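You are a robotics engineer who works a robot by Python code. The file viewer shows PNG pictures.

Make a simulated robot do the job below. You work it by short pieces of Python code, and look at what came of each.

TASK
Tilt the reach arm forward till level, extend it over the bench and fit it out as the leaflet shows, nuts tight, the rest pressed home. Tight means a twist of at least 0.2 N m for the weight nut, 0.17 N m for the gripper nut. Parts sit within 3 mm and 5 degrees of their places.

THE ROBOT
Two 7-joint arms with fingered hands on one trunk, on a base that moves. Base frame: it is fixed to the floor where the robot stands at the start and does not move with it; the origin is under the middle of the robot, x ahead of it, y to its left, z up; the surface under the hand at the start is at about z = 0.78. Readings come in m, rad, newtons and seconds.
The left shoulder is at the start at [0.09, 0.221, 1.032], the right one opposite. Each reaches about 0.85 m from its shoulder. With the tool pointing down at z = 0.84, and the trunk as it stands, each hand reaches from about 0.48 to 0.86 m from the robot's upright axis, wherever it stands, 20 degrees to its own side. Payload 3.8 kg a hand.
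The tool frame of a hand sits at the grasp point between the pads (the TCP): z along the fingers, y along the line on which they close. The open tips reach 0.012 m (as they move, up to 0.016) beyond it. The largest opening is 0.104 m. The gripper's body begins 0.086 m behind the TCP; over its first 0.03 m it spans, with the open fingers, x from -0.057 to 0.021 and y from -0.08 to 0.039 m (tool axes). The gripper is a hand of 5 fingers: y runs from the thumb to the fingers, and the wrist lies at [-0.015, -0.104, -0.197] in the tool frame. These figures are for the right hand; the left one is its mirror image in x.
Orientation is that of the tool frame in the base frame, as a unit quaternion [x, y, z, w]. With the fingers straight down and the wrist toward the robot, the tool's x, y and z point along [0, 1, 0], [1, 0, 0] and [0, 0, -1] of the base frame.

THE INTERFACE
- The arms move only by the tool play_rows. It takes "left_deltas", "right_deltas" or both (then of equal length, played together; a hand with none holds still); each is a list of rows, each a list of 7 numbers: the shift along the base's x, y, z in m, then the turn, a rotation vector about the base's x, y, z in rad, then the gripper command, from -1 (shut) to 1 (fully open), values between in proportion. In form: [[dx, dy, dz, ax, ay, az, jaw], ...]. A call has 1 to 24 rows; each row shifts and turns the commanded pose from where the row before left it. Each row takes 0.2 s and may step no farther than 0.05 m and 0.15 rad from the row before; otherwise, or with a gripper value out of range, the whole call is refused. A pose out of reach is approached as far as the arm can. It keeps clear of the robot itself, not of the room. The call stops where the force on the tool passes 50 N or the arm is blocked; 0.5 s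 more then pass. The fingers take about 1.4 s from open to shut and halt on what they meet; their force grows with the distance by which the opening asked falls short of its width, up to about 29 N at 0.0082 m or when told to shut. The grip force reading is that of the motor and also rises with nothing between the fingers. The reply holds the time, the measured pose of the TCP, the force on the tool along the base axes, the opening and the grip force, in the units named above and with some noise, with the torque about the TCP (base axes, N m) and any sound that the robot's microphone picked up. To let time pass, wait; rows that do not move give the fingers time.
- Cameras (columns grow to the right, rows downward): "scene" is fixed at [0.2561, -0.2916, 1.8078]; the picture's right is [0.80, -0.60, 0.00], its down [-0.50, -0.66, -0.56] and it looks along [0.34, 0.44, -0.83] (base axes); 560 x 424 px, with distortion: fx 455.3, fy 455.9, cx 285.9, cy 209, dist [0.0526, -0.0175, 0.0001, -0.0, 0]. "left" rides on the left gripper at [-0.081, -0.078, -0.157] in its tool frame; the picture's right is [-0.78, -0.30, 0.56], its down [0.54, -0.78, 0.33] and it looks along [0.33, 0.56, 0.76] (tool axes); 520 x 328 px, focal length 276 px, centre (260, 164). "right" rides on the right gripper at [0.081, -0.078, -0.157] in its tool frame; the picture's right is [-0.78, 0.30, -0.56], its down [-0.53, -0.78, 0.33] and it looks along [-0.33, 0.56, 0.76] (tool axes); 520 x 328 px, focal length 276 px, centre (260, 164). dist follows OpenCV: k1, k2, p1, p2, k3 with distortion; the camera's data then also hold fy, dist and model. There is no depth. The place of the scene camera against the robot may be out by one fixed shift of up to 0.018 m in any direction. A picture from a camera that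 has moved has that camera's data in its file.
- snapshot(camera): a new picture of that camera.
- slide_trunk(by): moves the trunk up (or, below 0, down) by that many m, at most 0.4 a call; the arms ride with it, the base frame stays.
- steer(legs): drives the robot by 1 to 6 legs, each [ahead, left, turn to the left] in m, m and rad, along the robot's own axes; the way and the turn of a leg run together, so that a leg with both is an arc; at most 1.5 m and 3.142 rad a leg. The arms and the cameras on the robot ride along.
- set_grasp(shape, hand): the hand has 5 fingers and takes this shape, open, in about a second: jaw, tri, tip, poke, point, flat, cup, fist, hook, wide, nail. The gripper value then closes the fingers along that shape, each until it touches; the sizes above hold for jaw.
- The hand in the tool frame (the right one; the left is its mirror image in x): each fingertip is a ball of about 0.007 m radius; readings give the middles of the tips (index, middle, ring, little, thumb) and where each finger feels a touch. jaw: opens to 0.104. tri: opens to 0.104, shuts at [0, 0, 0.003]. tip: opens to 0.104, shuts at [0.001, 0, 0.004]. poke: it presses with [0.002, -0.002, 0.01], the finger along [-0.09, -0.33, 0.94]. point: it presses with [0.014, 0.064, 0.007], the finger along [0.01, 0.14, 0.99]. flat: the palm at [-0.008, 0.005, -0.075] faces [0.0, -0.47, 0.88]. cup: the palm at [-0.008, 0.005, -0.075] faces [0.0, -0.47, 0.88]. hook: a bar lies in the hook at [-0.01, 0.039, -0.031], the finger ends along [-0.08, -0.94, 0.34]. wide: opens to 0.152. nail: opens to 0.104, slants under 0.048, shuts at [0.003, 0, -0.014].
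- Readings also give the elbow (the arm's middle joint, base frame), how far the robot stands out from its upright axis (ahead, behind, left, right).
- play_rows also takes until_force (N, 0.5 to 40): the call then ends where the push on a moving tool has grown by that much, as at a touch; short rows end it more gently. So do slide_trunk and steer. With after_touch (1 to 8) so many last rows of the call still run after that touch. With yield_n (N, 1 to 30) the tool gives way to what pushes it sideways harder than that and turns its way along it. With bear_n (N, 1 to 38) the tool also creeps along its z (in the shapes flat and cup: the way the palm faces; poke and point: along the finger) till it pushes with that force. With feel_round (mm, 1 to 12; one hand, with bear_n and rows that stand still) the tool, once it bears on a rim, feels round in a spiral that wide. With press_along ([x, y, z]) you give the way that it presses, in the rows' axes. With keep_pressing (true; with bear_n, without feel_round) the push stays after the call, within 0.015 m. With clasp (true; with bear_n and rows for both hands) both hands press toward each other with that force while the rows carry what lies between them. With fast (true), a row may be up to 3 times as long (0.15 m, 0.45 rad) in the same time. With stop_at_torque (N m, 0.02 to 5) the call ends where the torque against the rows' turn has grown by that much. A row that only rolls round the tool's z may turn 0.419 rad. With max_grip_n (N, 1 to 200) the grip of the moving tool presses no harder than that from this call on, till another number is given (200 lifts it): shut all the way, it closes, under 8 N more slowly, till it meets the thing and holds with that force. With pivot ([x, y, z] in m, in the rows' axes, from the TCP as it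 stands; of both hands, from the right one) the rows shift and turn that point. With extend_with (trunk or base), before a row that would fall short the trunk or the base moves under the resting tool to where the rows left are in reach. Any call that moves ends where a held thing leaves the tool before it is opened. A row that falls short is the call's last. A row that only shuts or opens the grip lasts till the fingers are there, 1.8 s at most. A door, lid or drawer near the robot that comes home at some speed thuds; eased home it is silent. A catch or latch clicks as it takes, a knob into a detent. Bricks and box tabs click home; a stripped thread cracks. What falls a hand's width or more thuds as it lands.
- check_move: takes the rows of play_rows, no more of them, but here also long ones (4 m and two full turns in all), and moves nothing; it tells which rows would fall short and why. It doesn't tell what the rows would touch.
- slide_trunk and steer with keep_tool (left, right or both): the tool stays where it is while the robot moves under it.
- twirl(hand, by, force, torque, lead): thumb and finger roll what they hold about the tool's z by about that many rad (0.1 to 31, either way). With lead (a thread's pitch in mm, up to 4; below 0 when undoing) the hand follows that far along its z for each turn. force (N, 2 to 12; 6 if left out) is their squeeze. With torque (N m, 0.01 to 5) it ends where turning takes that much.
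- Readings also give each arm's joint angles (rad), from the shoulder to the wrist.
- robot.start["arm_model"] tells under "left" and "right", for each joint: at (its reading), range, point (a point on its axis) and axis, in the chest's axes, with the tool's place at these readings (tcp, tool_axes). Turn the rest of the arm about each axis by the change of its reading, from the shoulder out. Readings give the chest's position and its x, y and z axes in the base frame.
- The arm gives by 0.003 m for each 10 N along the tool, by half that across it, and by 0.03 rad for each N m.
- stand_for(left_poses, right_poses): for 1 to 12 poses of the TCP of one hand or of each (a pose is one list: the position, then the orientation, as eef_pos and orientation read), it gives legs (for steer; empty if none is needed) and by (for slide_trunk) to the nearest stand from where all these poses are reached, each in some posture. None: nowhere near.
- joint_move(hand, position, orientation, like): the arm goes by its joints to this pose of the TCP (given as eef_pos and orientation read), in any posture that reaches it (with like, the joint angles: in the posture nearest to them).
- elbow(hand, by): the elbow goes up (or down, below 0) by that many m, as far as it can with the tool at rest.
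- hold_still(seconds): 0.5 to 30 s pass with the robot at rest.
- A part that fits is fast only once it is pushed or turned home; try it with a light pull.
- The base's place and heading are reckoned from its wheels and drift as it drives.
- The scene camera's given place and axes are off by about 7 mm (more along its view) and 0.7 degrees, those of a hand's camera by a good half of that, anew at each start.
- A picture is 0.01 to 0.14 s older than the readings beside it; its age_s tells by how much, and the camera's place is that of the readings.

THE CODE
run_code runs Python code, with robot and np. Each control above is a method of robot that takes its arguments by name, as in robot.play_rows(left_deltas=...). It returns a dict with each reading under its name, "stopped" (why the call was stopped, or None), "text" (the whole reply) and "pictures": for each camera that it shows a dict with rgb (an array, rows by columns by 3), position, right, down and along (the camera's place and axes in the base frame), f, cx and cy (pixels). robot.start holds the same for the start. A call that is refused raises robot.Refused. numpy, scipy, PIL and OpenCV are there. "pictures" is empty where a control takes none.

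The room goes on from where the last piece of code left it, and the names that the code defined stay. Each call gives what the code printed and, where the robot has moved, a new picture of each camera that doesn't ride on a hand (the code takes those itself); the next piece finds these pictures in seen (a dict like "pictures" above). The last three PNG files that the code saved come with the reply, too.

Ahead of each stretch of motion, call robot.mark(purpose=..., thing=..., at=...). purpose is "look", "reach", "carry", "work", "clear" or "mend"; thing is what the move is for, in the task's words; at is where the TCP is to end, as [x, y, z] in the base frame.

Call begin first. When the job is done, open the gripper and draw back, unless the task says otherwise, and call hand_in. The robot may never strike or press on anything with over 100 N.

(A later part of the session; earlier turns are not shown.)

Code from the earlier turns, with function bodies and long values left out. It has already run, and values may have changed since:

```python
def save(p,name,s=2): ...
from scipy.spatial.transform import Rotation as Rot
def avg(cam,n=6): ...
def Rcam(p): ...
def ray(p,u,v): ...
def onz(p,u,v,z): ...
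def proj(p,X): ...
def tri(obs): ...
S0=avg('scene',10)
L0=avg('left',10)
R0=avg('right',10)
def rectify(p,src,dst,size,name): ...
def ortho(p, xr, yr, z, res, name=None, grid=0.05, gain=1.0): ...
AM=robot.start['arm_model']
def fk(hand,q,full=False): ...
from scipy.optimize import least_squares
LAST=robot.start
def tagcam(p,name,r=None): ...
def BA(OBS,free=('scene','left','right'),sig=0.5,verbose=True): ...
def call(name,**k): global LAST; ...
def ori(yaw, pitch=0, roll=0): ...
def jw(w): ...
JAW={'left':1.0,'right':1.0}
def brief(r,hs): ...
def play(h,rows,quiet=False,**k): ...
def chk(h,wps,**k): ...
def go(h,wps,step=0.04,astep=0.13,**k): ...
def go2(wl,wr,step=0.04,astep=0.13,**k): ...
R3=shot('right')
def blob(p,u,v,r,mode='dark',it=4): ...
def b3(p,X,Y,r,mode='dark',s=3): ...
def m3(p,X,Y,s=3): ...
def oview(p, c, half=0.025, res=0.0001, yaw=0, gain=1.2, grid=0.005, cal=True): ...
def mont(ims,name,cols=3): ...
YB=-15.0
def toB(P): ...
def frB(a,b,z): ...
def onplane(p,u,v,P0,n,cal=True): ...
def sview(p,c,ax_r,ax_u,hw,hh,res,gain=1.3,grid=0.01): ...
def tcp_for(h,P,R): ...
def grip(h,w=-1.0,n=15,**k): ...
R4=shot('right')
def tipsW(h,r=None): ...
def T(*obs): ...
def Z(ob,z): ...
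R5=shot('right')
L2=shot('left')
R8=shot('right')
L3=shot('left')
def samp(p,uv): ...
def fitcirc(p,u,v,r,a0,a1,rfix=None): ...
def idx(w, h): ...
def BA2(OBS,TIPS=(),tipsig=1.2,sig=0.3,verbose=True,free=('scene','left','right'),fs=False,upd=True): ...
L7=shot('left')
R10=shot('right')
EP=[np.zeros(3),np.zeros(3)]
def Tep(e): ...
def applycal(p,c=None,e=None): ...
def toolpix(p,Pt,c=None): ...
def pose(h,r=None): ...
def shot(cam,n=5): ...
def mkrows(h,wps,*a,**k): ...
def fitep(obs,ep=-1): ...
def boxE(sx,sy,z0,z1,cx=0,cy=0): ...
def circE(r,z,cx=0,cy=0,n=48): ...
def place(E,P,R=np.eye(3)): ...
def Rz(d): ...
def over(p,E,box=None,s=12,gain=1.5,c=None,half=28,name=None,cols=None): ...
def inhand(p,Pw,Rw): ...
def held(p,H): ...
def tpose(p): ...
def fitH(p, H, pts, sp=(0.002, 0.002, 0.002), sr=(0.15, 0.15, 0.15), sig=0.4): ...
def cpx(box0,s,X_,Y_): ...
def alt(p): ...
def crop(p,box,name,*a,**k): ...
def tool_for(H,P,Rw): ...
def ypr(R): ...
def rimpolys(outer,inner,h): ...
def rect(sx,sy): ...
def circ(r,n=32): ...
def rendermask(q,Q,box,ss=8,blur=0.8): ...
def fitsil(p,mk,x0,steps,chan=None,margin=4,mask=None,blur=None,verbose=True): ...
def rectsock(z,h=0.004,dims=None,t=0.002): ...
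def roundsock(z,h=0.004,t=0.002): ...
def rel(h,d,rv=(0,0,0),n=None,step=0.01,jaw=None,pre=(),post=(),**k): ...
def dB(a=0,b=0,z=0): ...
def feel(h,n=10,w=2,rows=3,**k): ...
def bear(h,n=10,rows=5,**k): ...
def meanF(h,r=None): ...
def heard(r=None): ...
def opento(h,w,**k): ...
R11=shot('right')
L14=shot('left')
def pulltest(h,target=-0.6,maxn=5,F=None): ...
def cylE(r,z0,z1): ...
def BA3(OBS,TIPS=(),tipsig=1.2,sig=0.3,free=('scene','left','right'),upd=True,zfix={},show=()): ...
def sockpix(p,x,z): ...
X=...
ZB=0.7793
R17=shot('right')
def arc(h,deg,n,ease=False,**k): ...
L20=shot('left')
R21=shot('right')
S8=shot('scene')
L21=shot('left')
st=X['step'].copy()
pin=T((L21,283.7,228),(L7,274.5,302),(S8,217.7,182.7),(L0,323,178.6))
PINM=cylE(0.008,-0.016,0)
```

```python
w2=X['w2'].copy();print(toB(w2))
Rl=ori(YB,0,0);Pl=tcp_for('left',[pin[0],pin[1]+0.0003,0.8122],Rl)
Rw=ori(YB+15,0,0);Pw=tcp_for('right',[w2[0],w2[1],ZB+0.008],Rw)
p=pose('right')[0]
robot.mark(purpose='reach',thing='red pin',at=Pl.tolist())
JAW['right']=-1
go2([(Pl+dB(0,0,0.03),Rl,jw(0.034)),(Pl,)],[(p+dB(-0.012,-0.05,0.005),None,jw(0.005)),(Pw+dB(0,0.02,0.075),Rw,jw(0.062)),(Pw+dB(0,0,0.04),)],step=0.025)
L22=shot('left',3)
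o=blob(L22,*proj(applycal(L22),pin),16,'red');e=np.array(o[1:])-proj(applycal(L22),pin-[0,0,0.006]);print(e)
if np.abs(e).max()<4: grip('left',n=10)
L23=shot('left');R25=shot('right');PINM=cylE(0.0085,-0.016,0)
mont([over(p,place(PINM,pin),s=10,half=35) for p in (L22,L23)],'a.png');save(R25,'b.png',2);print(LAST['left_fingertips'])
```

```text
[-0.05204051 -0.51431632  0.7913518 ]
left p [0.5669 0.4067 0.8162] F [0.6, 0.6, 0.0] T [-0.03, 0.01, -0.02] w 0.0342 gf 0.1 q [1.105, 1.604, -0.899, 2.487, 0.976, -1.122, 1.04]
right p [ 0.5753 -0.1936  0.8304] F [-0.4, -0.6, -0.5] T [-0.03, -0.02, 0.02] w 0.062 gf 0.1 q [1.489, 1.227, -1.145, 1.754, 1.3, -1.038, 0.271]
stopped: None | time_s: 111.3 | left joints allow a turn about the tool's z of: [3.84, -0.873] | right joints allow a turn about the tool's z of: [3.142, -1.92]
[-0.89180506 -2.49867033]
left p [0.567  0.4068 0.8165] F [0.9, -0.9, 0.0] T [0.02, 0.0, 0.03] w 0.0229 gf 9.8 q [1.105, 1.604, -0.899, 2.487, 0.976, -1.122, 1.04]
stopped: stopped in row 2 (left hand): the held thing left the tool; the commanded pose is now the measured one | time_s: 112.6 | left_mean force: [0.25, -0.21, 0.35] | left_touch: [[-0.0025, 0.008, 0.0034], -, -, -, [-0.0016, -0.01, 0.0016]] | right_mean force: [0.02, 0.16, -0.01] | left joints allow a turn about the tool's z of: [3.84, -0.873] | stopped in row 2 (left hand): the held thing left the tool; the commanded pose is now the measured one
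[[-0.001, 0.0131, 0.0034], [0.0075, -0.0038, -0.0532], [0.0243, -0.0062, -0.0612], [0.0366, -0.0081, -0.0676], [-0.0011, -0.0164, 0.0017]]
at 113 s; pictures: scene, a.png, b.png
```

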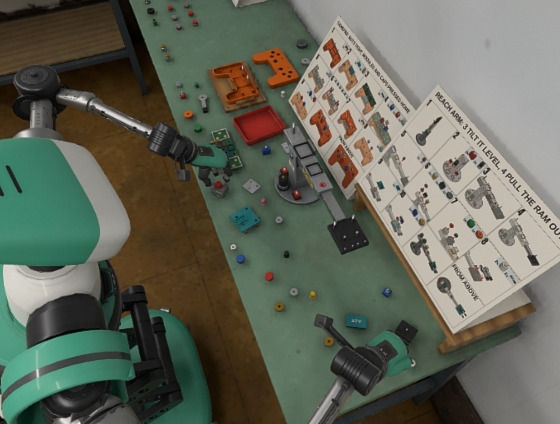

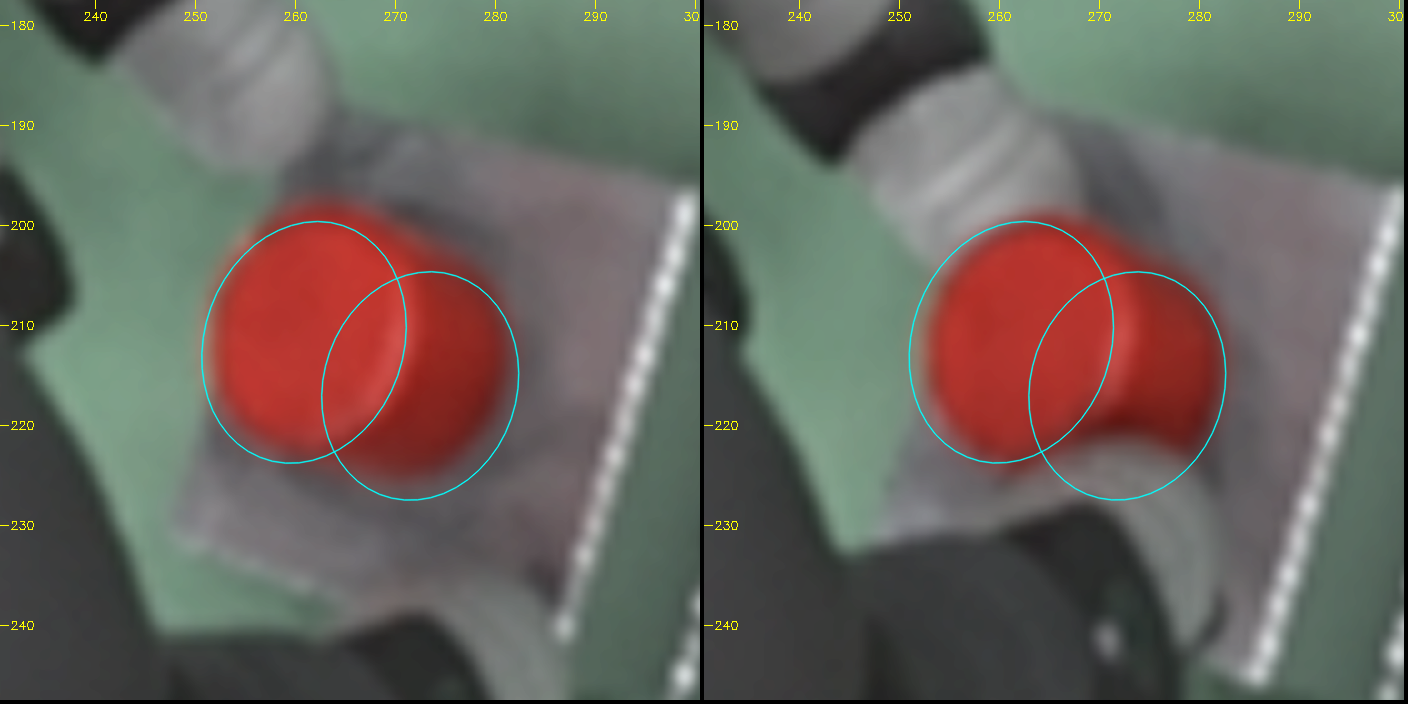

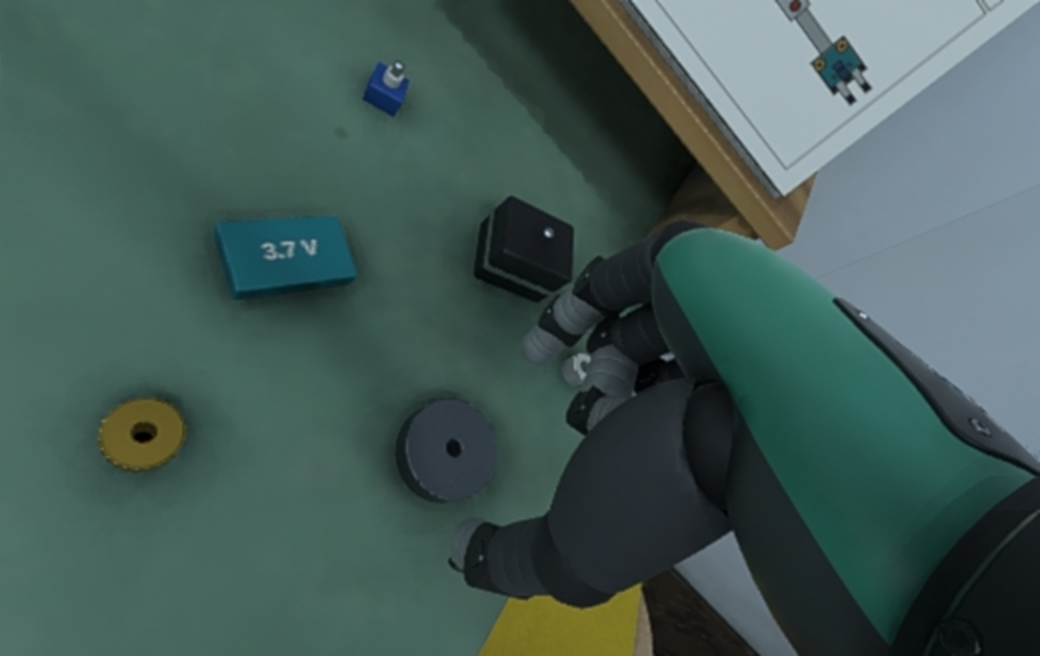

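```python
robot.mark(purpose='carry',thing='red pin to the hole in the arm',at=frB(0.003,-0.123,0.937).tolist())
L23=shot('left');print(toB(pose('left')[0]))
j=-1.0;JAW['left']=j
r=play('left',[[0,0,z,0,0,0,j] for z in (0.002,0.005,0.007,0.008,0.008,0.006)],max_grip_n=10)
L24=shot('left');S9=shot('scene')
mont([crop(L23,(235,185,315,255),'/tmp/t',9,gain=1.4),crop(L24,(235,185,315,255),'/tmp/t',9,gain=1.4),crop(S9,(195,150,245,205),'/tmp/t',11,gain=1.4)],'a.png',2)
```

```text
[-0.21575109  0.06070283  0.8165    ]
left p [0.5686 0.406  0.8524] F [-0.1, -0.1, -0.5] T [0.02, 0.03, 0.03] w 0.0167 gf 5.0 q [1.168, 1.606, -0.817, 2.487, 1.112, -1.197, 0.988]
stopped: None | time_s: 114.3 | left_touch: [[-0.0015, 0.0076, 0.0021], -, -, -, [-0.0015, -0.0093, 0.0032]] | left joints allow a turn about the tool's z of: [3.84, -0.873]
at 114 s; pictures: scene, a.png
```

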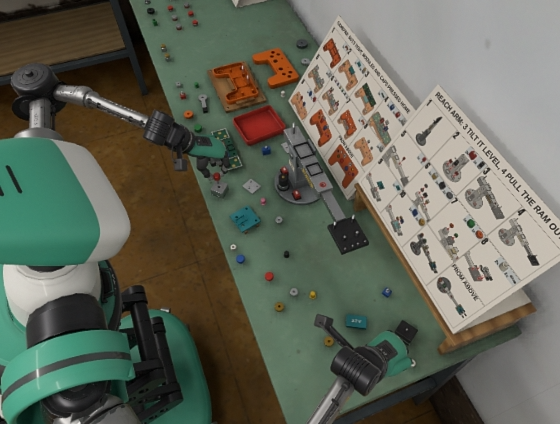

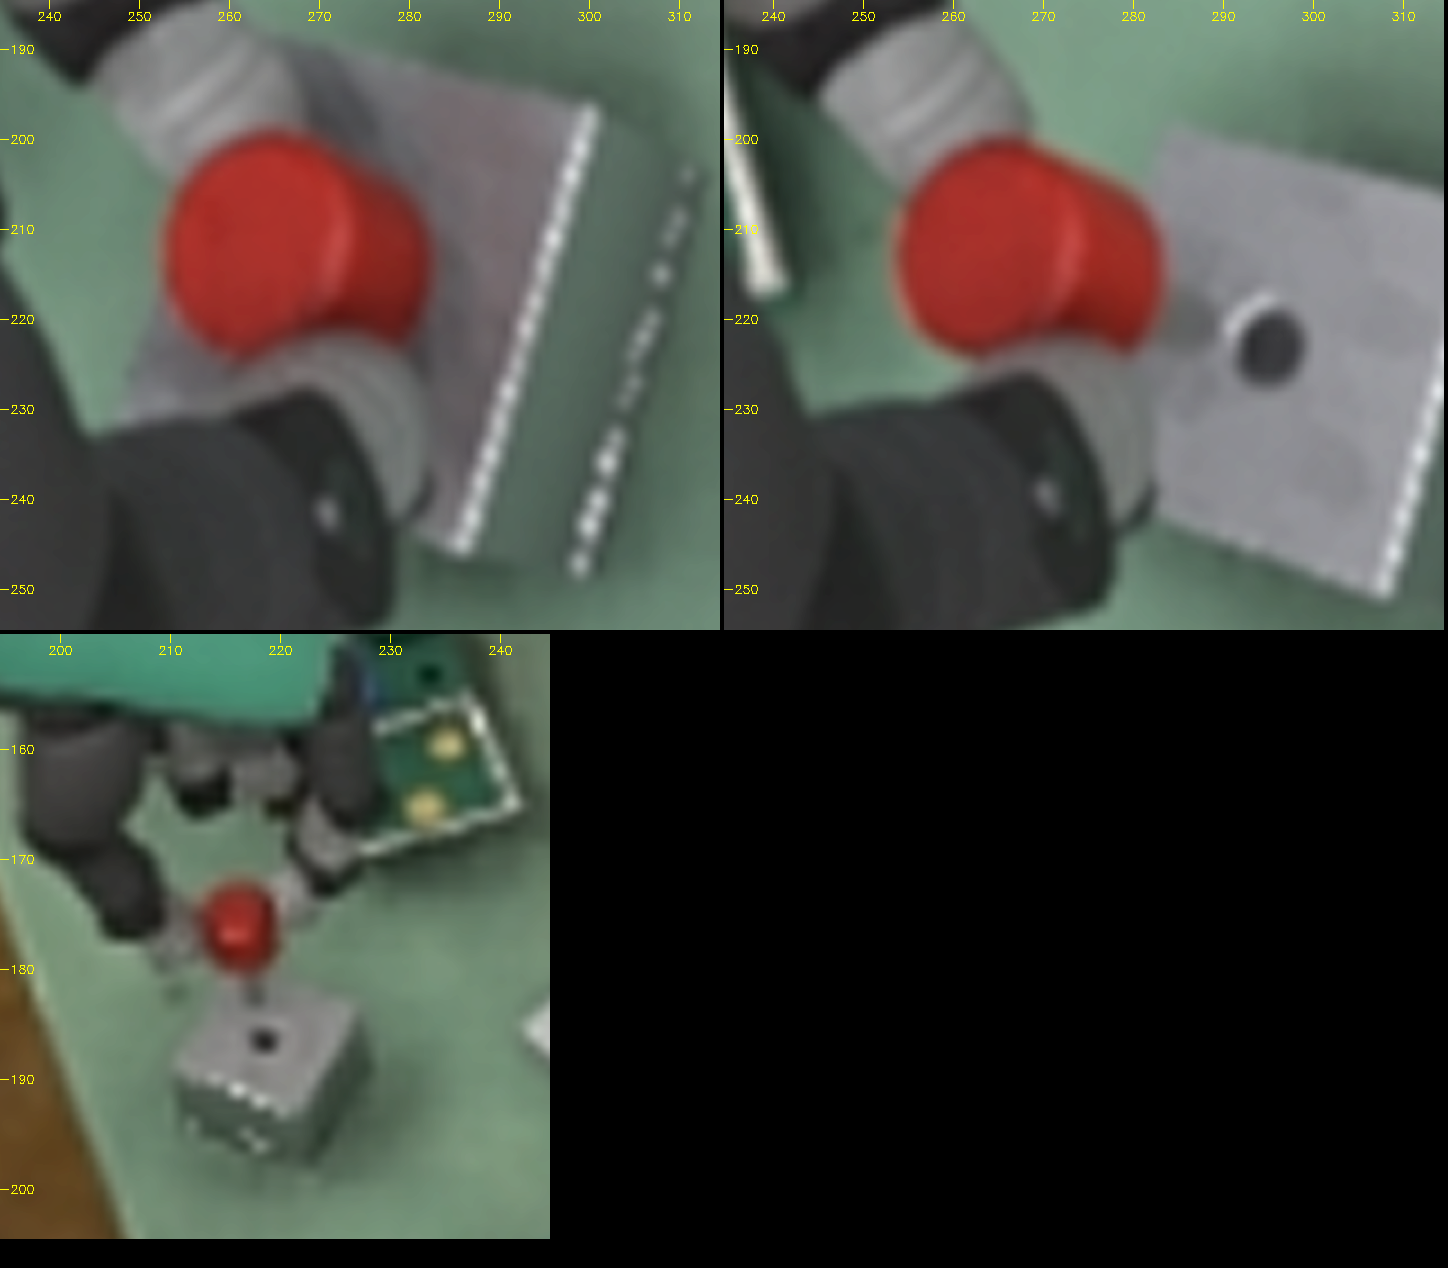

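```python
HP=inhand(L23,pin.copy(),np.eye(3))
HP=fitH(L24,HP,[((0,0,0),263.3,212.0)],sp=(.002,.002,.0003),sr=(.001,.001,.001))
PINM=cylE(0.0085,-0.016,0)+circE(0.003,-0.036)
ZT=0.924
Pt,Rt=tool_for(HP,frB(0.003,-0.123,ZT+0.036+0.008),Rz(-10))
p=pose('left')[0]
w=[(p+dB(0.04,-0.04,0.06),),(Pt+dB(-0.05,0.02,0.015),Rt),(Pt,)]
chk('left',w)
go('left',w,step=0.035)
L25=shot('left');S10=shot('scene');Ph,Rh=held(L25,HP);print(toB(Ph))
mont([over(L24,place(PINM,*held(L24,HP)),box=(240,190,310,245),s=12),over(L25,place(PINM,Ph,Rh)+place(circE(0.0035,0)+circE(0.008,0),frB(0.003,-0.123,ZT)),box=(240,190,310,245),s=12),crop(L25,(240,190,310,245),'/tmp/t',12,gain=1.7),crop(S10,(295,155,345,200),'/tmp/t',14,gain=1.5)],'a.png',2)
```

```text
dH mm [-1.5 -1.2 -0. ] deg [0. 0. 0.] res [-0.1 -0. ]
left 10 rows: every row is in reach
left fingertips at the last pose, as now bent (base frame): [[0.744, 0.171, 0.961], [0.733, 0.186, 1.02], [0.739, 0.202, 1.027], [0.743, 0.214, 1.032], [0.718, 0.184, 0.961]]
left p [0.7315 0.1739 0.9661] F [-0.2, -0.4, -1.9] T [0.01, 0.0, -0.01] w 0.0157 gf 4.2 q [1.71, 0.436, -0.963, 1.443, 0.934, -1.576, 0.625]
stopped: None | time_s: 116.9 | left_touch: [[-0.0016, 0.0084, 0.0034], -, -, -, [-0.0019, -0.0097, 0.0034]] | left joints allow a turn about the tool's z of: [1.396, -1.571]
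[ 0.00219485 -0.12376137  0.96795334]
at 117 s; pictures: scene, a.png
```

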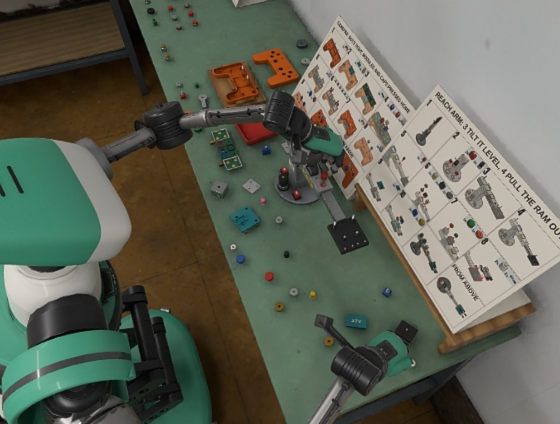

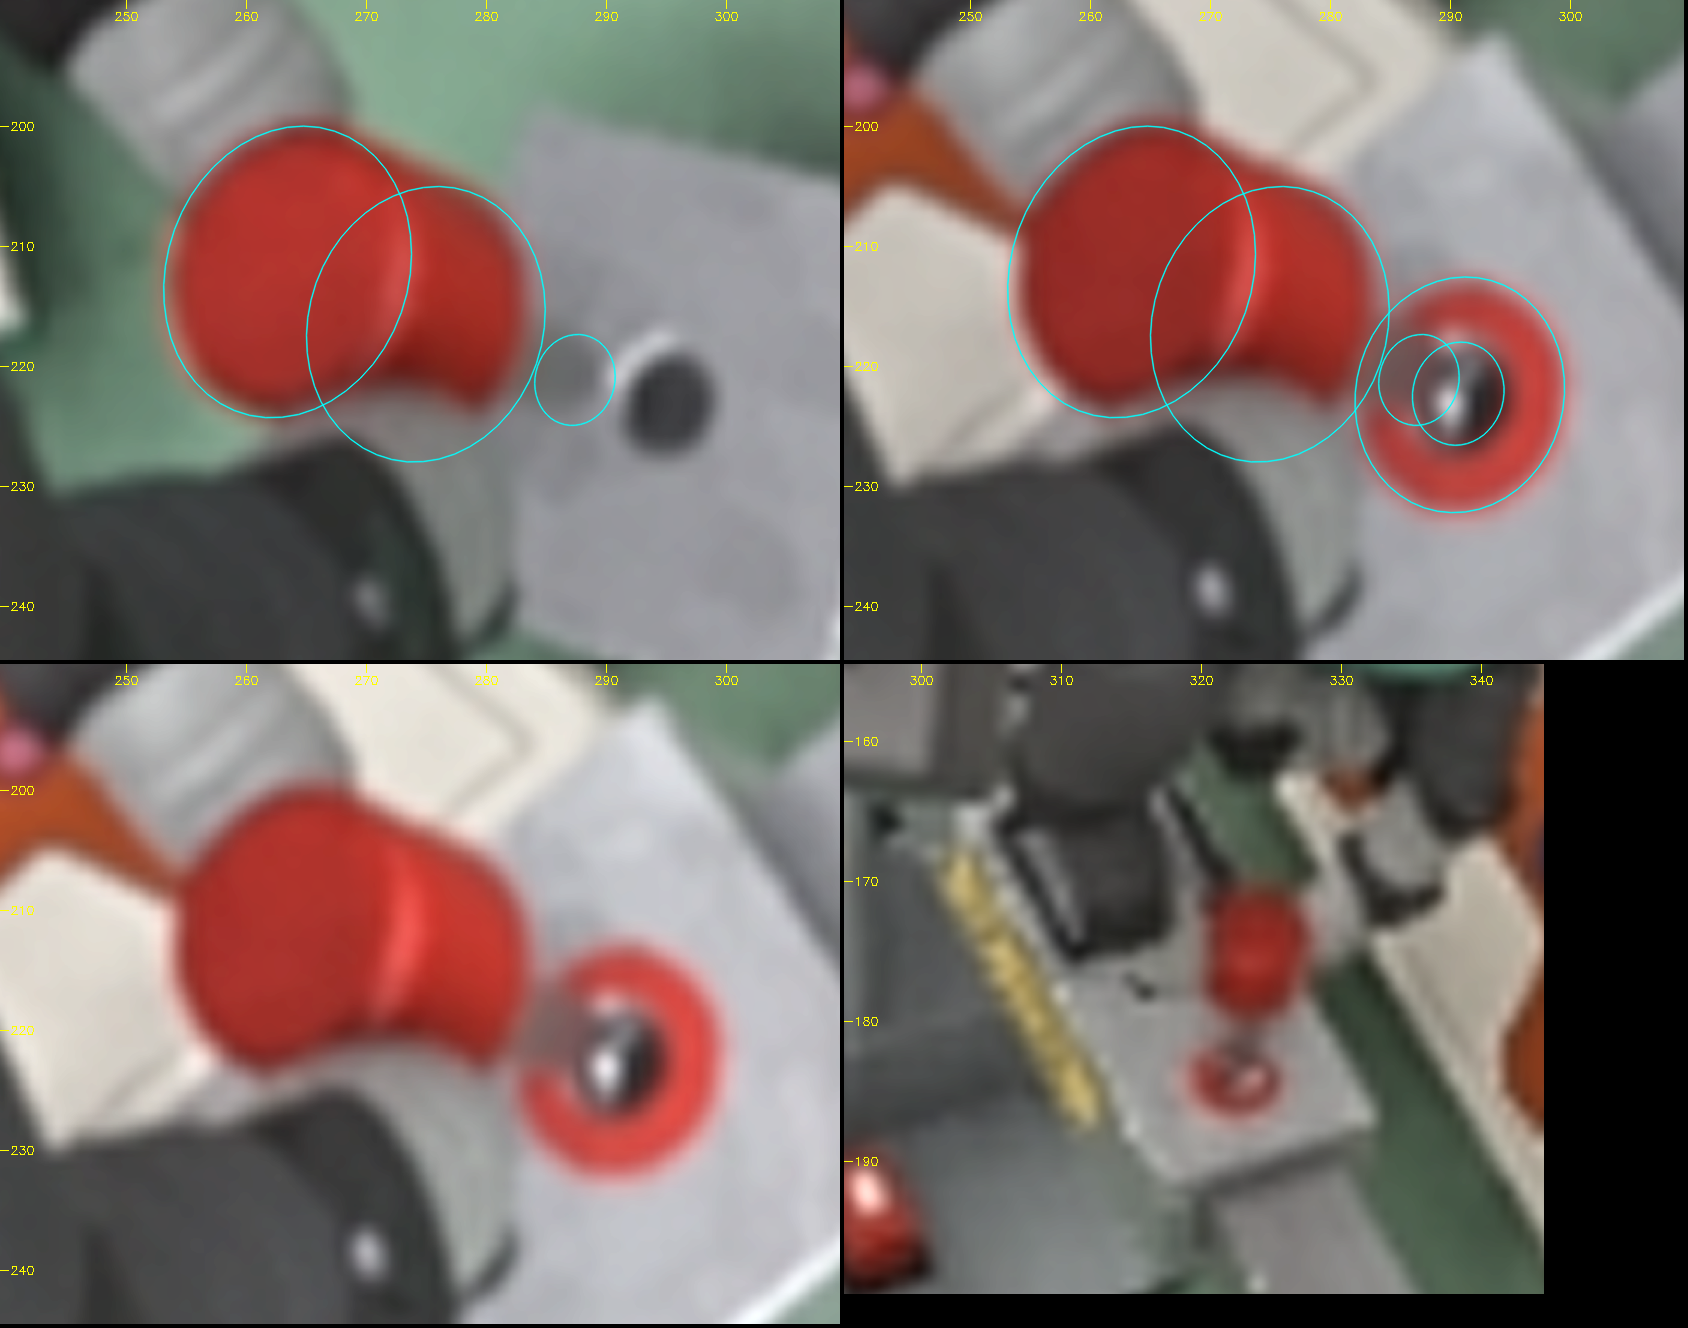

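```python
robot.mark(purpose='work',thing='press the red pin into the arm',at=(pose('left')[0]+[0,0,-0.027]).tolist())
r=rel('left',dB(0,0.0003,-0.030),n=10,until_force=3)
L26=shot('left');Ph,Rh=held(L26,HP);print(toB(Ph))
over(L26,place(PINM,Ph,Rh)+place(circE(0.0035,0)+circE(0.008,0),frB(0.003,-0.123,ZT)),box=(240,190,310,245),s=12,name='a.png');
```

```text
left p [0.7321 0.1739 0.9366] F [-0.1, -0.2, 0.8] T [-0.02, 0.03, -0.02] w 0.0146 gf 6.7 q [1.665, 0.466, -0.998, 1.48, 0.922, -1.524, 0.649]
stopped: stopped in row 10 (left hand): the force on the tool changed by as much as was asked; the commanded pose now lies on the row's line, as far along as the tool got | time_s: 119.7 | left_touch: [[-0.002, 0.0071, 0.0042], -, -, -, [-0.0016, -0.0114, 0.0045]] | left joints allow a turn about the tool's z of: [1.571, -1.745] | stopped in row 10 (left hand): the force on the tool changed by as much as was asked; the commanded pose now lies on the row's line, as far along as the tool got
[ 0.00163891 -0.12440161  0.9391286 ]
at 120 s; pictures: scene, a.png
```

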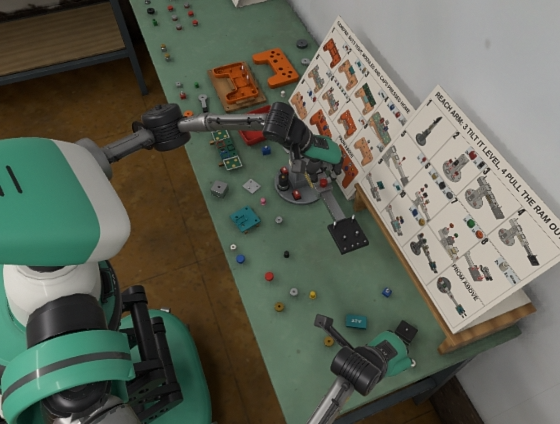

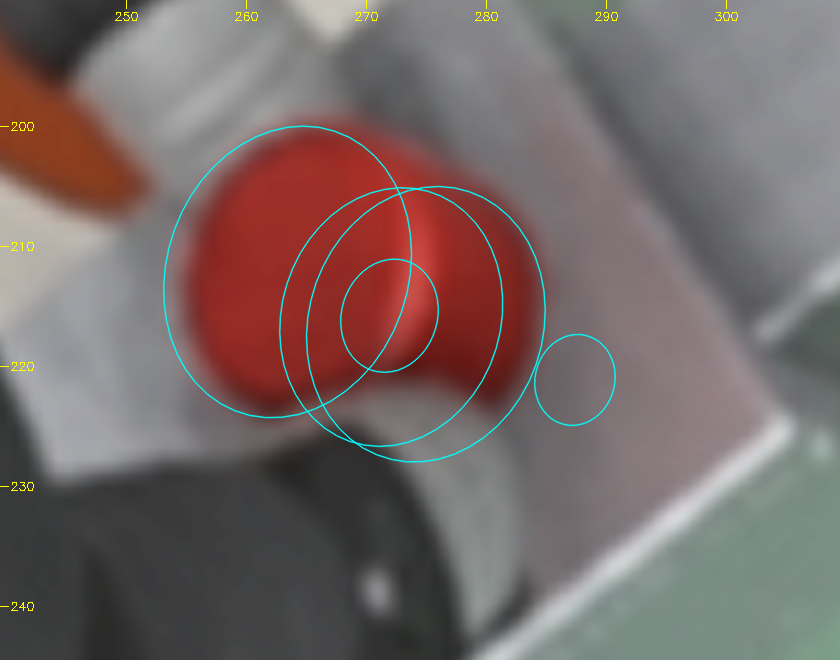

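```python
r=bear('left',9,rows=7,max_grip_n=16)
L27=shot('left');Ph,Rh=held(L27,HP);print(toB(Ph))
over(L27,place(PINM,Ph,Rh),box=(240,190,310,245),s=12,name='a.png');
```

```text
left p [0.7317 0.1743 0.9362] F [1.8, 1.5, 7.5] T [-0.05, -0.02, -0.03] w 0.0137 gf 16.1 q [1.662, 0.468, -0.997, 1.485, 0.918, -1.52, 0.653]
stopped: None | time_s: 121.6 | left_mean force: [0.44, 0.85, 7.88] | left_touch: [[-0.0044, 0.008, 0.0048], -, -, -, [-0.0016, -0.0107, 0.0037]] | right_mean force: [-0.07, -0.05, -0.18] | left joints allow a turn about the tool's z of: [1.571, -1.745]
[ 0.00196961 -0.12329064  0.93975749]
at 122 s; pictures: scene, a.png
```

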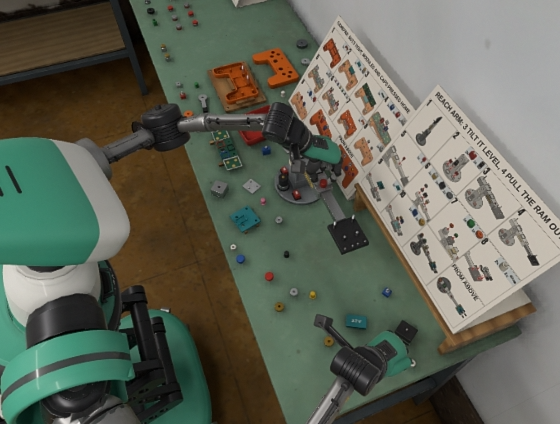

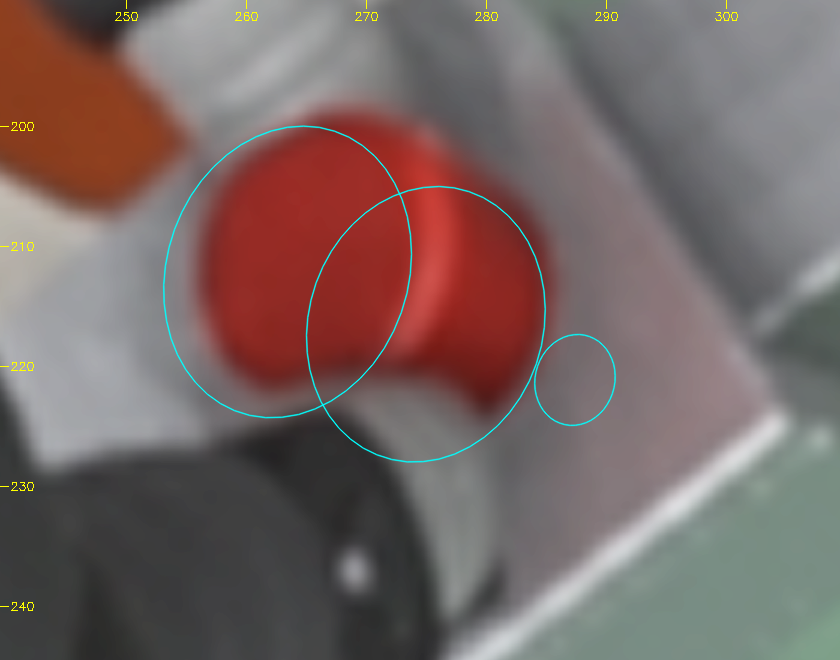

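```python
robot.mark(purpose='work',thing='try the red pin with a light pull',at=(pose('left')[0]+[0,0,0.001]).tolist())
pulltest('left',maxn=6)
L28=shot('left');Ph,Rh=held(L28,HP);print(toB(Ph))
over(L28,place(PINM,Ph,Rh),box=(240,190,310,245),s=12,name='a.png');
```

```text
0.0029 [0.7332, 0.1782, 0.9374] [0.99 2.33 2.49] [0.6, 2.7, 3.1] 16.5 []
0.0041 [0.7332, 0.1795, 0.9371] [0.48 3.15 2.23] [1.0, 2.4, 1.3] 16.4 []
0.0052 [0.733, 0.1796, 0.9372] [0.79 3.34 0.35] [1.8, 3.8, 0.4] 15.7 []
0.0057 [0.7334, 0.1798, 0.9373] [0.34 4.74 0.52] [0.9, 4.2, 0.8] 15.5 []
0.0062 [0.7334, 0.1798, 0.9374] [0.31 4.24 0.49] [-0.1, 5.0, 0.9] 16.2 []
0.0066 [0.7336, 0.1796, 0.9376] [-0.13  4.57 -0.89] [0.5, 5.1, -0.4] 15.9 []
[ 0.0018545  -0.12160025  0.9405803 ]
at 126 s; pictures: scene, a.png
```

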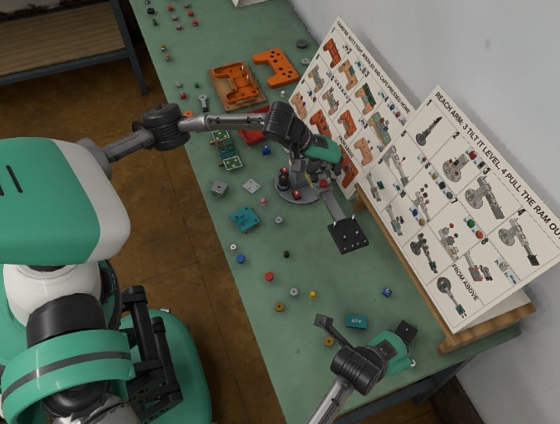

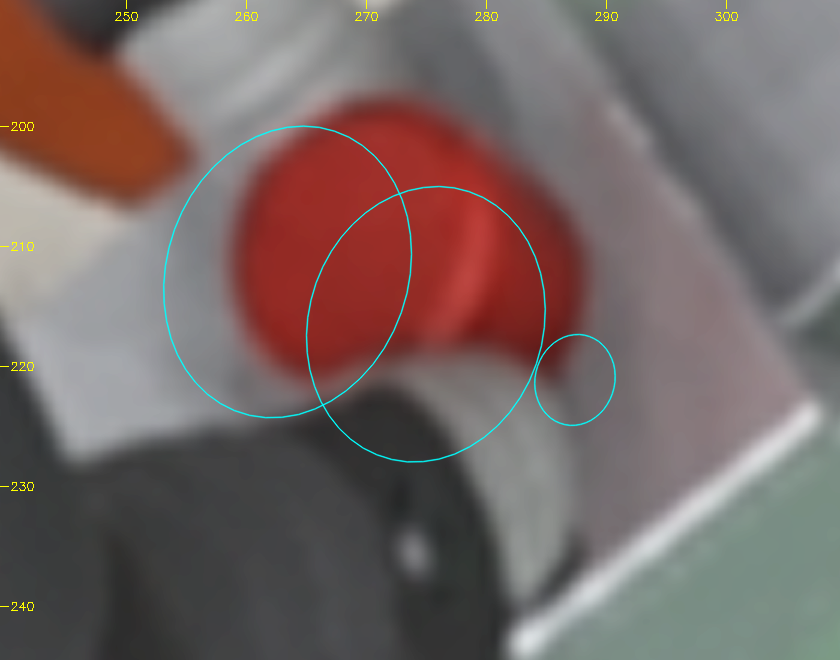

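```python
robot.mark(purpose='work',thing='press the red pin home from above',at=frB(0.0,-0.123,0.950).tolist())
opento('left',0.032,quiet=True);print(heard())
p,R=pose('left');c=frB(0.0025,-0.1232,0.940)
Pp=c-R@np.array([-0.001,0.003,0.0105])
go('left',[(np.r_[p[:2],0.954],),(Pp+dB(0,0,0.008),None,jw(0.012)),(Pp+dB(0,0,0.005),None,-1)],step=0.008,max_grip_n=6)
L29=shot('left')
over(L29,place(PINM[:2],c),box=(235,185,315,250),s=12,name='a.png');print(LAST['left_fingertips'])
```

```text
[]
left p [0.7267 0.1734 0.9567] F [-0.1, -0.3, -0.2] T [0.02, -0.03, 0.01] w 0.0141 gf 0.0 q [1.693, 0.456, -0.979, 1.485, 0.93, -1.567, 0.654]
stopped: None | time_s: 129.3 | left joints allow a turn about the tool's z of: [1.571, -1.745]
[[-0.001, 0.0145, 0.0042], [0.0093, -0.0034, -0.0475], [0.0254, -0.0071, -0.0548], [0.0361, -0.0069, -0.0613], [-0.0004, -0.0137, 0.0032]]
at 130 s; pictures: scene, a.png
```

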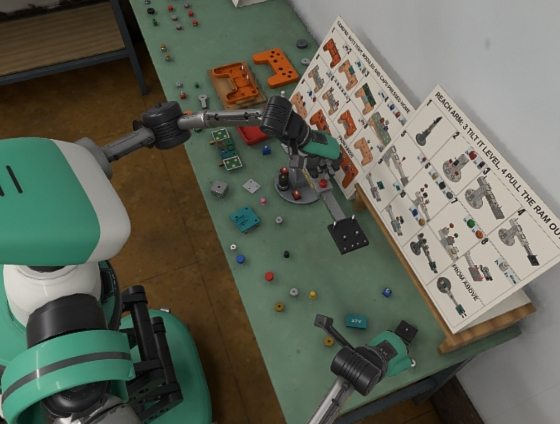

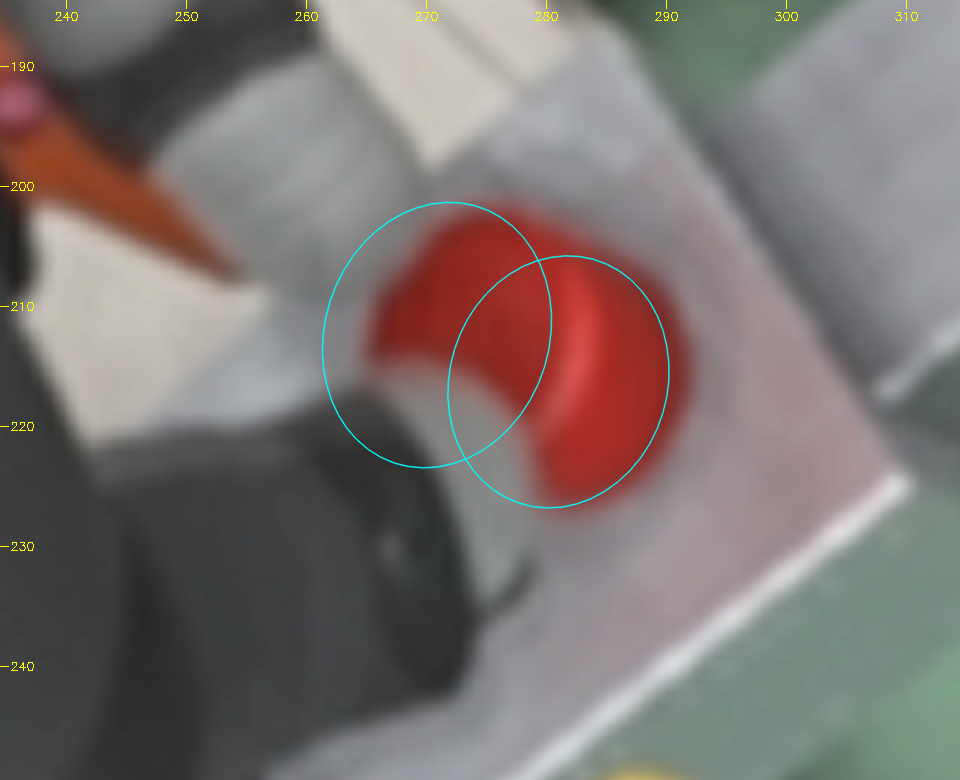

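```python
r=rel('left',dB(0,-0.001,-0.012),n=6,until_force=2)
r=bear('left',15,rows=6)
L30=shot('left');over(L30,place(PINM[:2],c),box=(235,185,315,250),s=12,name='a.png');
```

```text
left p [0.7265 0.1731 0.9504] F [0.4, 0.6, 1.1] T [0.03, -0.01, -0.02] w 0.0 gf 6.2 q [1.682, 0.456, -0.983, 1.489, 0.923, -1.559, 0.656]
stopped: stopped in row 5 (left hand): the force on the tool changed by as much as was asked; the commanded pose now lies on the row's line, as far along as the tool got | time_s: 131.2 | left joints allow a turn about the tool's z of: [1.571, -1.745] | stopped in row 5 (left hand): the force on the tool changed by as much as was asked; the commanded pose now lies on the row's line, as far along as the tool got
left p [0.7271 0.1726 0.95  ] F [1.3, 0.1, 13.2] T [-0.09, -0.11, 0.04] w 0.0 gf 6.0 q [1.672, 0.463, -0.979, 1.503, 0.913, -1.548, 0.665]
stopped: None | time_s: 133.0 | left_mean force: [1.29, -0.04, 11.51] | left_touch: [[-0.0032, 0.0057, 0.0101], -, -, -, -] | right_mean force: [-0.19, -0.04, 0.12] | left joints allow a turn about the tool's z of: [1.571, -1.745]
at 133 s; pictures: scene, a.png
```

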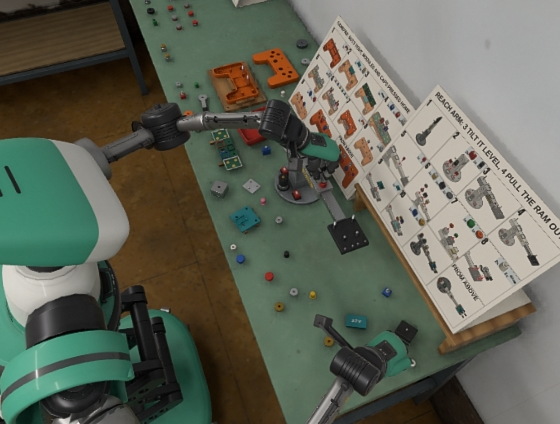

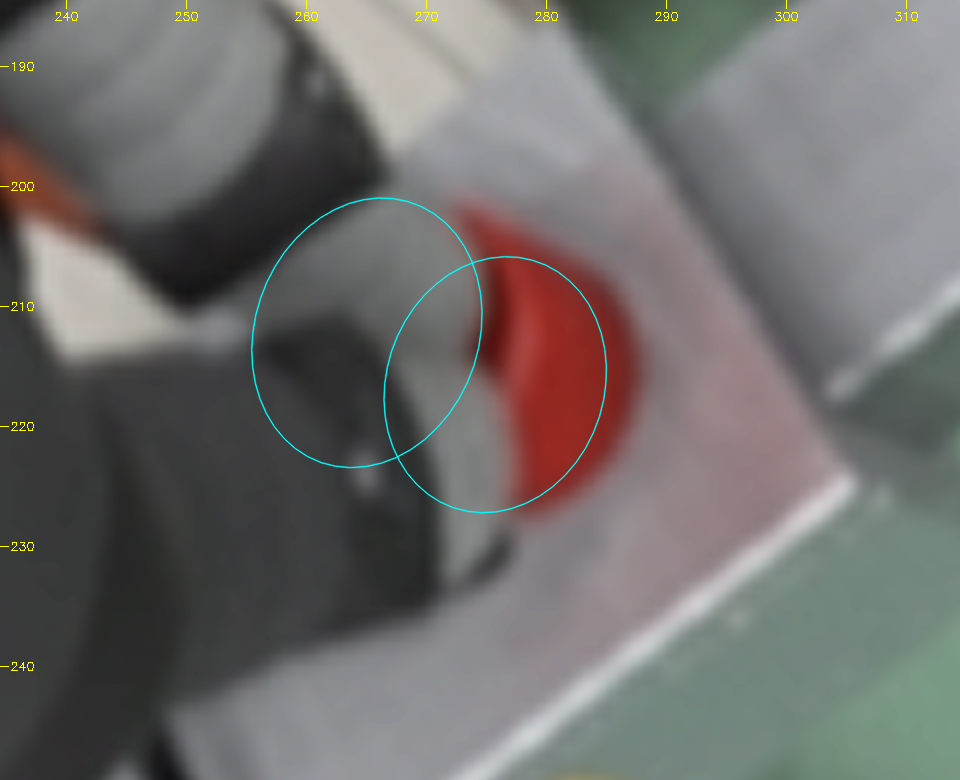

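```python
robot.mark(purpose='clear',thing='red pin',at=frB(-0.10,0.24,1.0).tolist())
p,R=pose('left')
go('left',[(p+dB(0,0,0.035),),(frB(-0.07,0.04,1.03),ori(YB-5,0,0),jw(0.03)),(frB(-0.09,0.25,0.99),ori(YB-25,0,-10),jw(0.05))],max_grip_n=15)
L31=shot('left');save(L31,'a.png',3)
def odo(P,R):
    Re,te=Tep(EP[-1]);return [float(v) for v in list(Re.T@(P-te))+list(Rot.from_matrix(Re.T@R).as_quat())]
def sf(**k):
    r=robot.stand_for(**{h+'_poses':[odo(*x) for x in v] for h,v in k.items()});return r['text']
for yaw,roll in [(20,0),(35,0),(20,12),(10,20)]:
    print(yaw,roll,sf(right=[(frB(0.002,0.059,0.975),ori(YB+yaw,0,roll)),(frB(0.002,0.059,0.935),ori(YB+yaw,0,roll))]))
```

```text
left p [0.7367 0.559  0.9808] F [-0.8, 0.2, -0.6] T [0.04, -0.04, 0.02] w 0.0484 gf 0.0 q [1.468, 1.155, -0.534, 1.25, 1.604, -1.637, -0.349]
stopped: None | time_s: 136.1 | left joints allow a turn about the tool's z of: [0.698, -2.618]
20 0 legs: [[0.15, 0.15, 0.0]]
by: 0.0
35 0 legs: [[0.15, 0.075, 0.0]]
by: 0.0
20 12 legs: [[0.15, 0.075, 0.0]]
by: 0.0
10 20 legs: [[0.075, 0.15, 0.0]]
by: 0.0
at 136 s; pictures: scene, a.png
```

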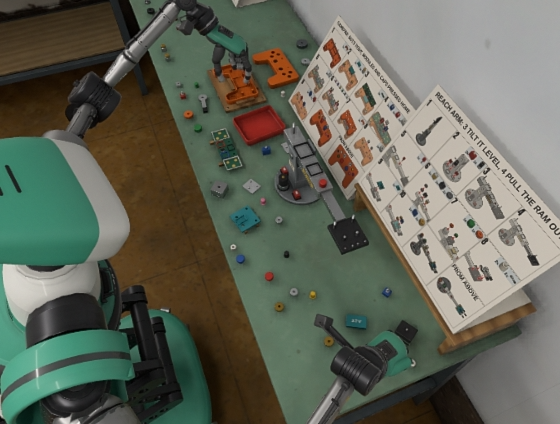

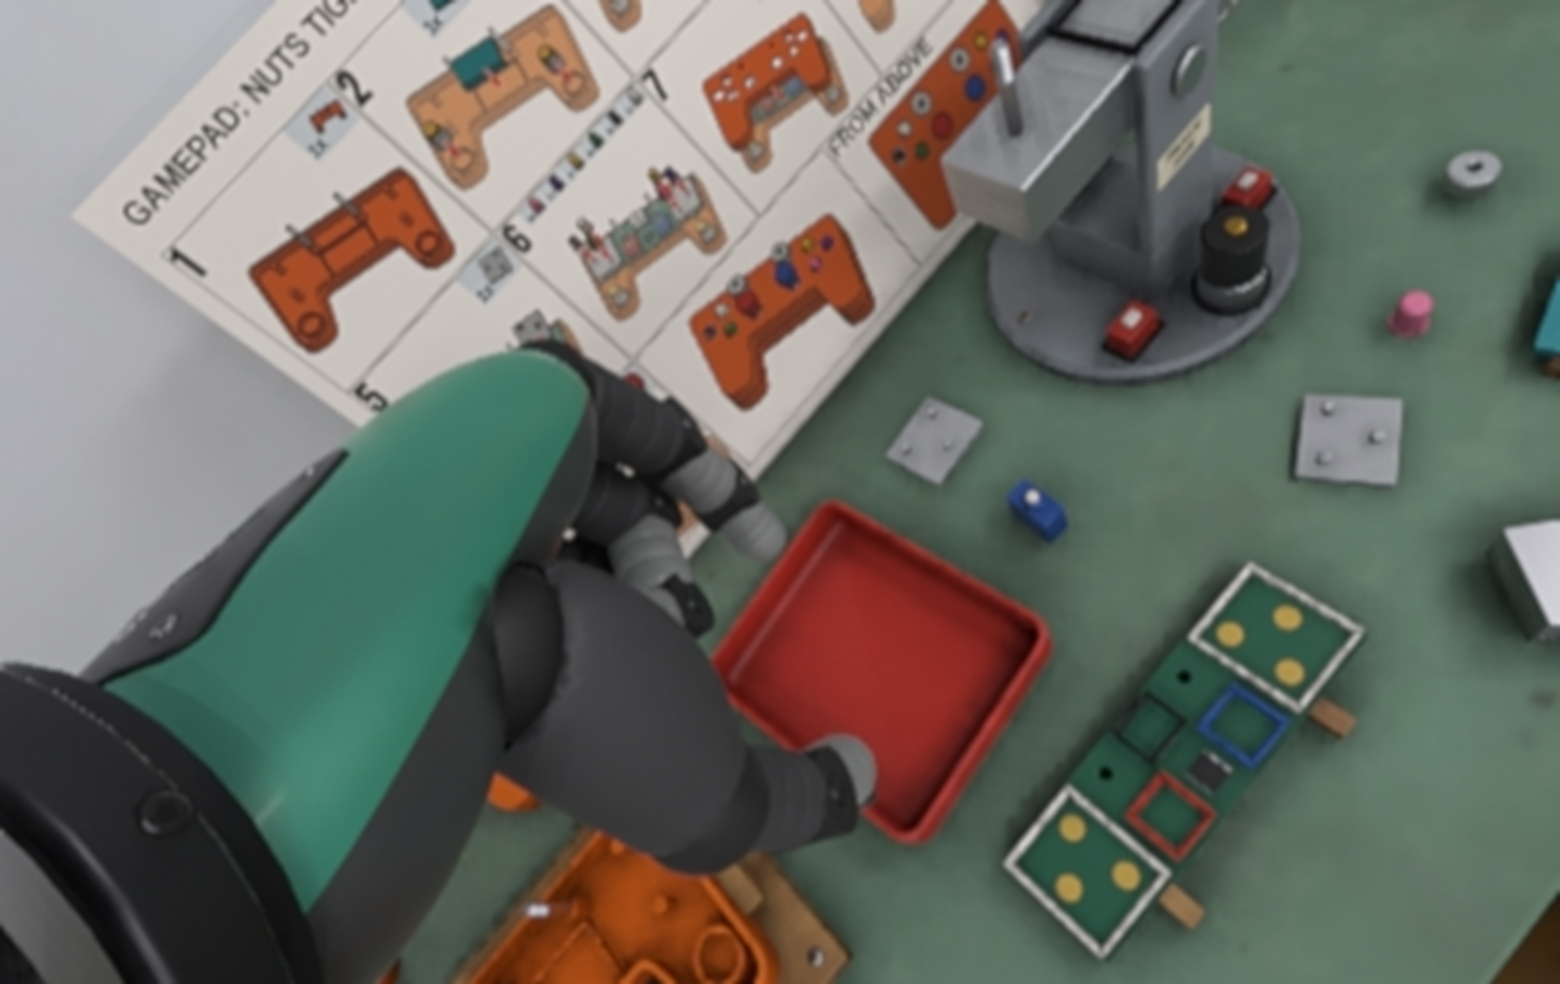

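```python
CH0=(np.array([0.052,0,1.043]),np.array(robot.start['chest axes']).T)
def ik(h,P,R,stand,q0=None,dz=0,ch=None,tries=1):
    ch=ch or CH0
    Rb=Rz(YB+stand[2]);tb=frB(stand[0],stand[1],dz);Rc=Rb@ch[1];tc=tb+Rb@ch[0]
    Pc=Rc.T@(P-tc);Rr_=Rc.T@R;lim=np.array(AM[h]['range'])
    q0=np.array(q0 if q0 is not None else [1.5,0.7,-0.9,1.5,1.1,-1.3,0.5])
    def res(q):
        p,Rt=fk(h,q);return np.r_[(p-Pc)*1000,Rot.from_matrix(Rt@Rr_.T).as_rotvec()*200,(q-q0)*0.05]
    o=least_squares(res,np.clip(q0,lim[:,0]+.06,lim[:,1]-.06),bounds=(lim[:,0]+.05,lim[:,1]-.05),max_nfev=60)
    pts=fk(h,o.x,True)[2]@Rc.T+tc
    return np.linalg.norm(o.fun[:6]),o.x,pts
def ikp(h,P,R,stand,**k):
    e,q,pts=ik(h,P,R,stand,**k);print(h,np.round(toB(P),3),'err %.1f'%e,np.round(q,2),'elbow',np.round(toB(pts[3]),2));return q
x,y,th=LAST['robot x, y, heading'];print(toB(np.array([x,y,0])),np.degrees(th))
for s in [(-0.64,-0.1,0),(-0.64,-0.08,0)]:
    print(s)
    ikp('right',frB(0.002,0.059,0.975),ori(YB+25),s);ikp('right',frB(0.002,-0.006,0.965),ori(YB,10,-20),s);ikp('right',frB(0.047,-0.482,0.80),ori(YB+30,10,-20),s);ikp('right',frB(0.03,-0.544,0.79),ori(YB),s);ikp('left',frB(0.0,-0.29,0.93),ori(YB-20),s)
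gb=T(m3(L14,168,236,2),m3(L7,45,312),(L0,195.5,81.5))
w1=T(blob(S0,301.2,42.2,1.8),(L0,159.6,99.4),m3(L20,28,274,2));j2=T(blob(S0,304.6,60.2,1.8),(L0,178.2,94.3),m3(L14,60,282,2))
T(m3(L14,119,238,2),(L0,188.8,79.5),m3(L20,120,210,2))
mont([crop(L14,(10,90,130,160),'/tmp/t',10,gain=1.5),crop(L7,(0,85,60,130),'/tmp/t',10,gain=1.5),crop(L20,(0,85,120,160),'/tmp/t',10,gain=1.5)],'a.png',1)
print('gamepad leaflet');T(m3(L7,160,459),(L0,217.5,106.3),m3(L20,196,268,2));T(m3(L31,72,215),m3(S0,1016,45),m3(R17,953,262,2))
```

```text
[-0.66081147 -0.19918164  0.        ] -14.725015334862157
(-0.64, -0.1, 0)
right [0.002 0.059 0.975] err 0.0 [ 2.04 -0.11 -1.37  0.92  1.24 -1.29  0.62] elbow [-0.27 -0.26  1.09]
right [ 0.002 -0.006  0.965] err 0.0 [ 2.05 -0.15 -1.5   1.06  0.83 -1.66  1.03] elbow [-0.27 -0.25  1.09]
right [ 0.047 -0.482  0.8  ] err 0.0 [ 1.06  1.04 -0.66  1.51  1.08 -0.85 -0.31] elbow [-0.42 -0.56  0.93]
right [ 0.03  -0.544  0.79 ] err 0.0 [ 1.17  0.99 -0.64  1.28  1.08 -1.11  0.08] elbow [-0.4  -0.56  0.94]
left [-0.   -0.29  0.93] err 0.0 [ 2.   -0.22 -1.45  0.84  1.18 -1.24  0.76] elbow [-0.27  0.03  1.07]
(-0.64, -0.08, 0)
right [0.002 0.059 0.975] err 0.0 [ 2.02 -0.04 -1.35  1.01  1.22 -1.31  0.63] elbow [-0.26 -0.26  1.08]
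right [ 0.002 -0.006  0.965] err 0.0 [ 1.97 -0.08 -1.4   1.15  0.71 -1.72  0.99] elbow [-0.26 -0.25  1.07]
right [ 0.047 -0.482  0.8  ] err 0.0 [ 1.05  1.05 -0.63  1.47  1.13 -0.84 -0.39] elbow [-0.42 -0.55  0.93]
right [ 0.03  -0.544  0.79 ] err 0.0 [ 1.17  0.99 -0.63  1.22  1.11 -1.11  0.01] elbow [-0.4  -0.54  0.94]
left [-0.   -0.29  0.93] err 0.0 [ 2.   -0.32 -1.43  0.7   1.17 -1.23  0.72] elbow [-0.28  0.02  1.07]
[1.0213 0.5886 0.8318] [0.176  0.3539 0.8318] [[0.4, 3.5], [-1.4, -1.4], [0.2, -1.3]]
[1.1447 0.773  0.79  ] [0.2475 0.564  0.79  ] [[-0.0, -0.2], [0.2, 0.1], [-0.1, -0.1]]
[1.0973 0.694  0.7867] [0.2222 0.4753 0.7867] [[-0.1, -0.5], [0.3, 0.3], [0.5, -0.3]]
[1.1237 0.6429 0.7844] [0.2609 0.4328 0.7844] [[-0.6, 0.2], [0.1, 0.4], [0.2, -0.8]]
gamepad leaflet
[0.931  0.5739 0.7859] [0.0926 0.3163 0.7859] [[-0.3, 0.2], [-0.1, 0.2], [0.3, -0.5]]
[1.0771 0.5344 1.0444] [0.244  0.3159 1.0444] [[0.2, -1.1], [-0.3, -0.4], [-1.0, -0.1]]
at 136 s; pictures: none, as the robot has not moved
```

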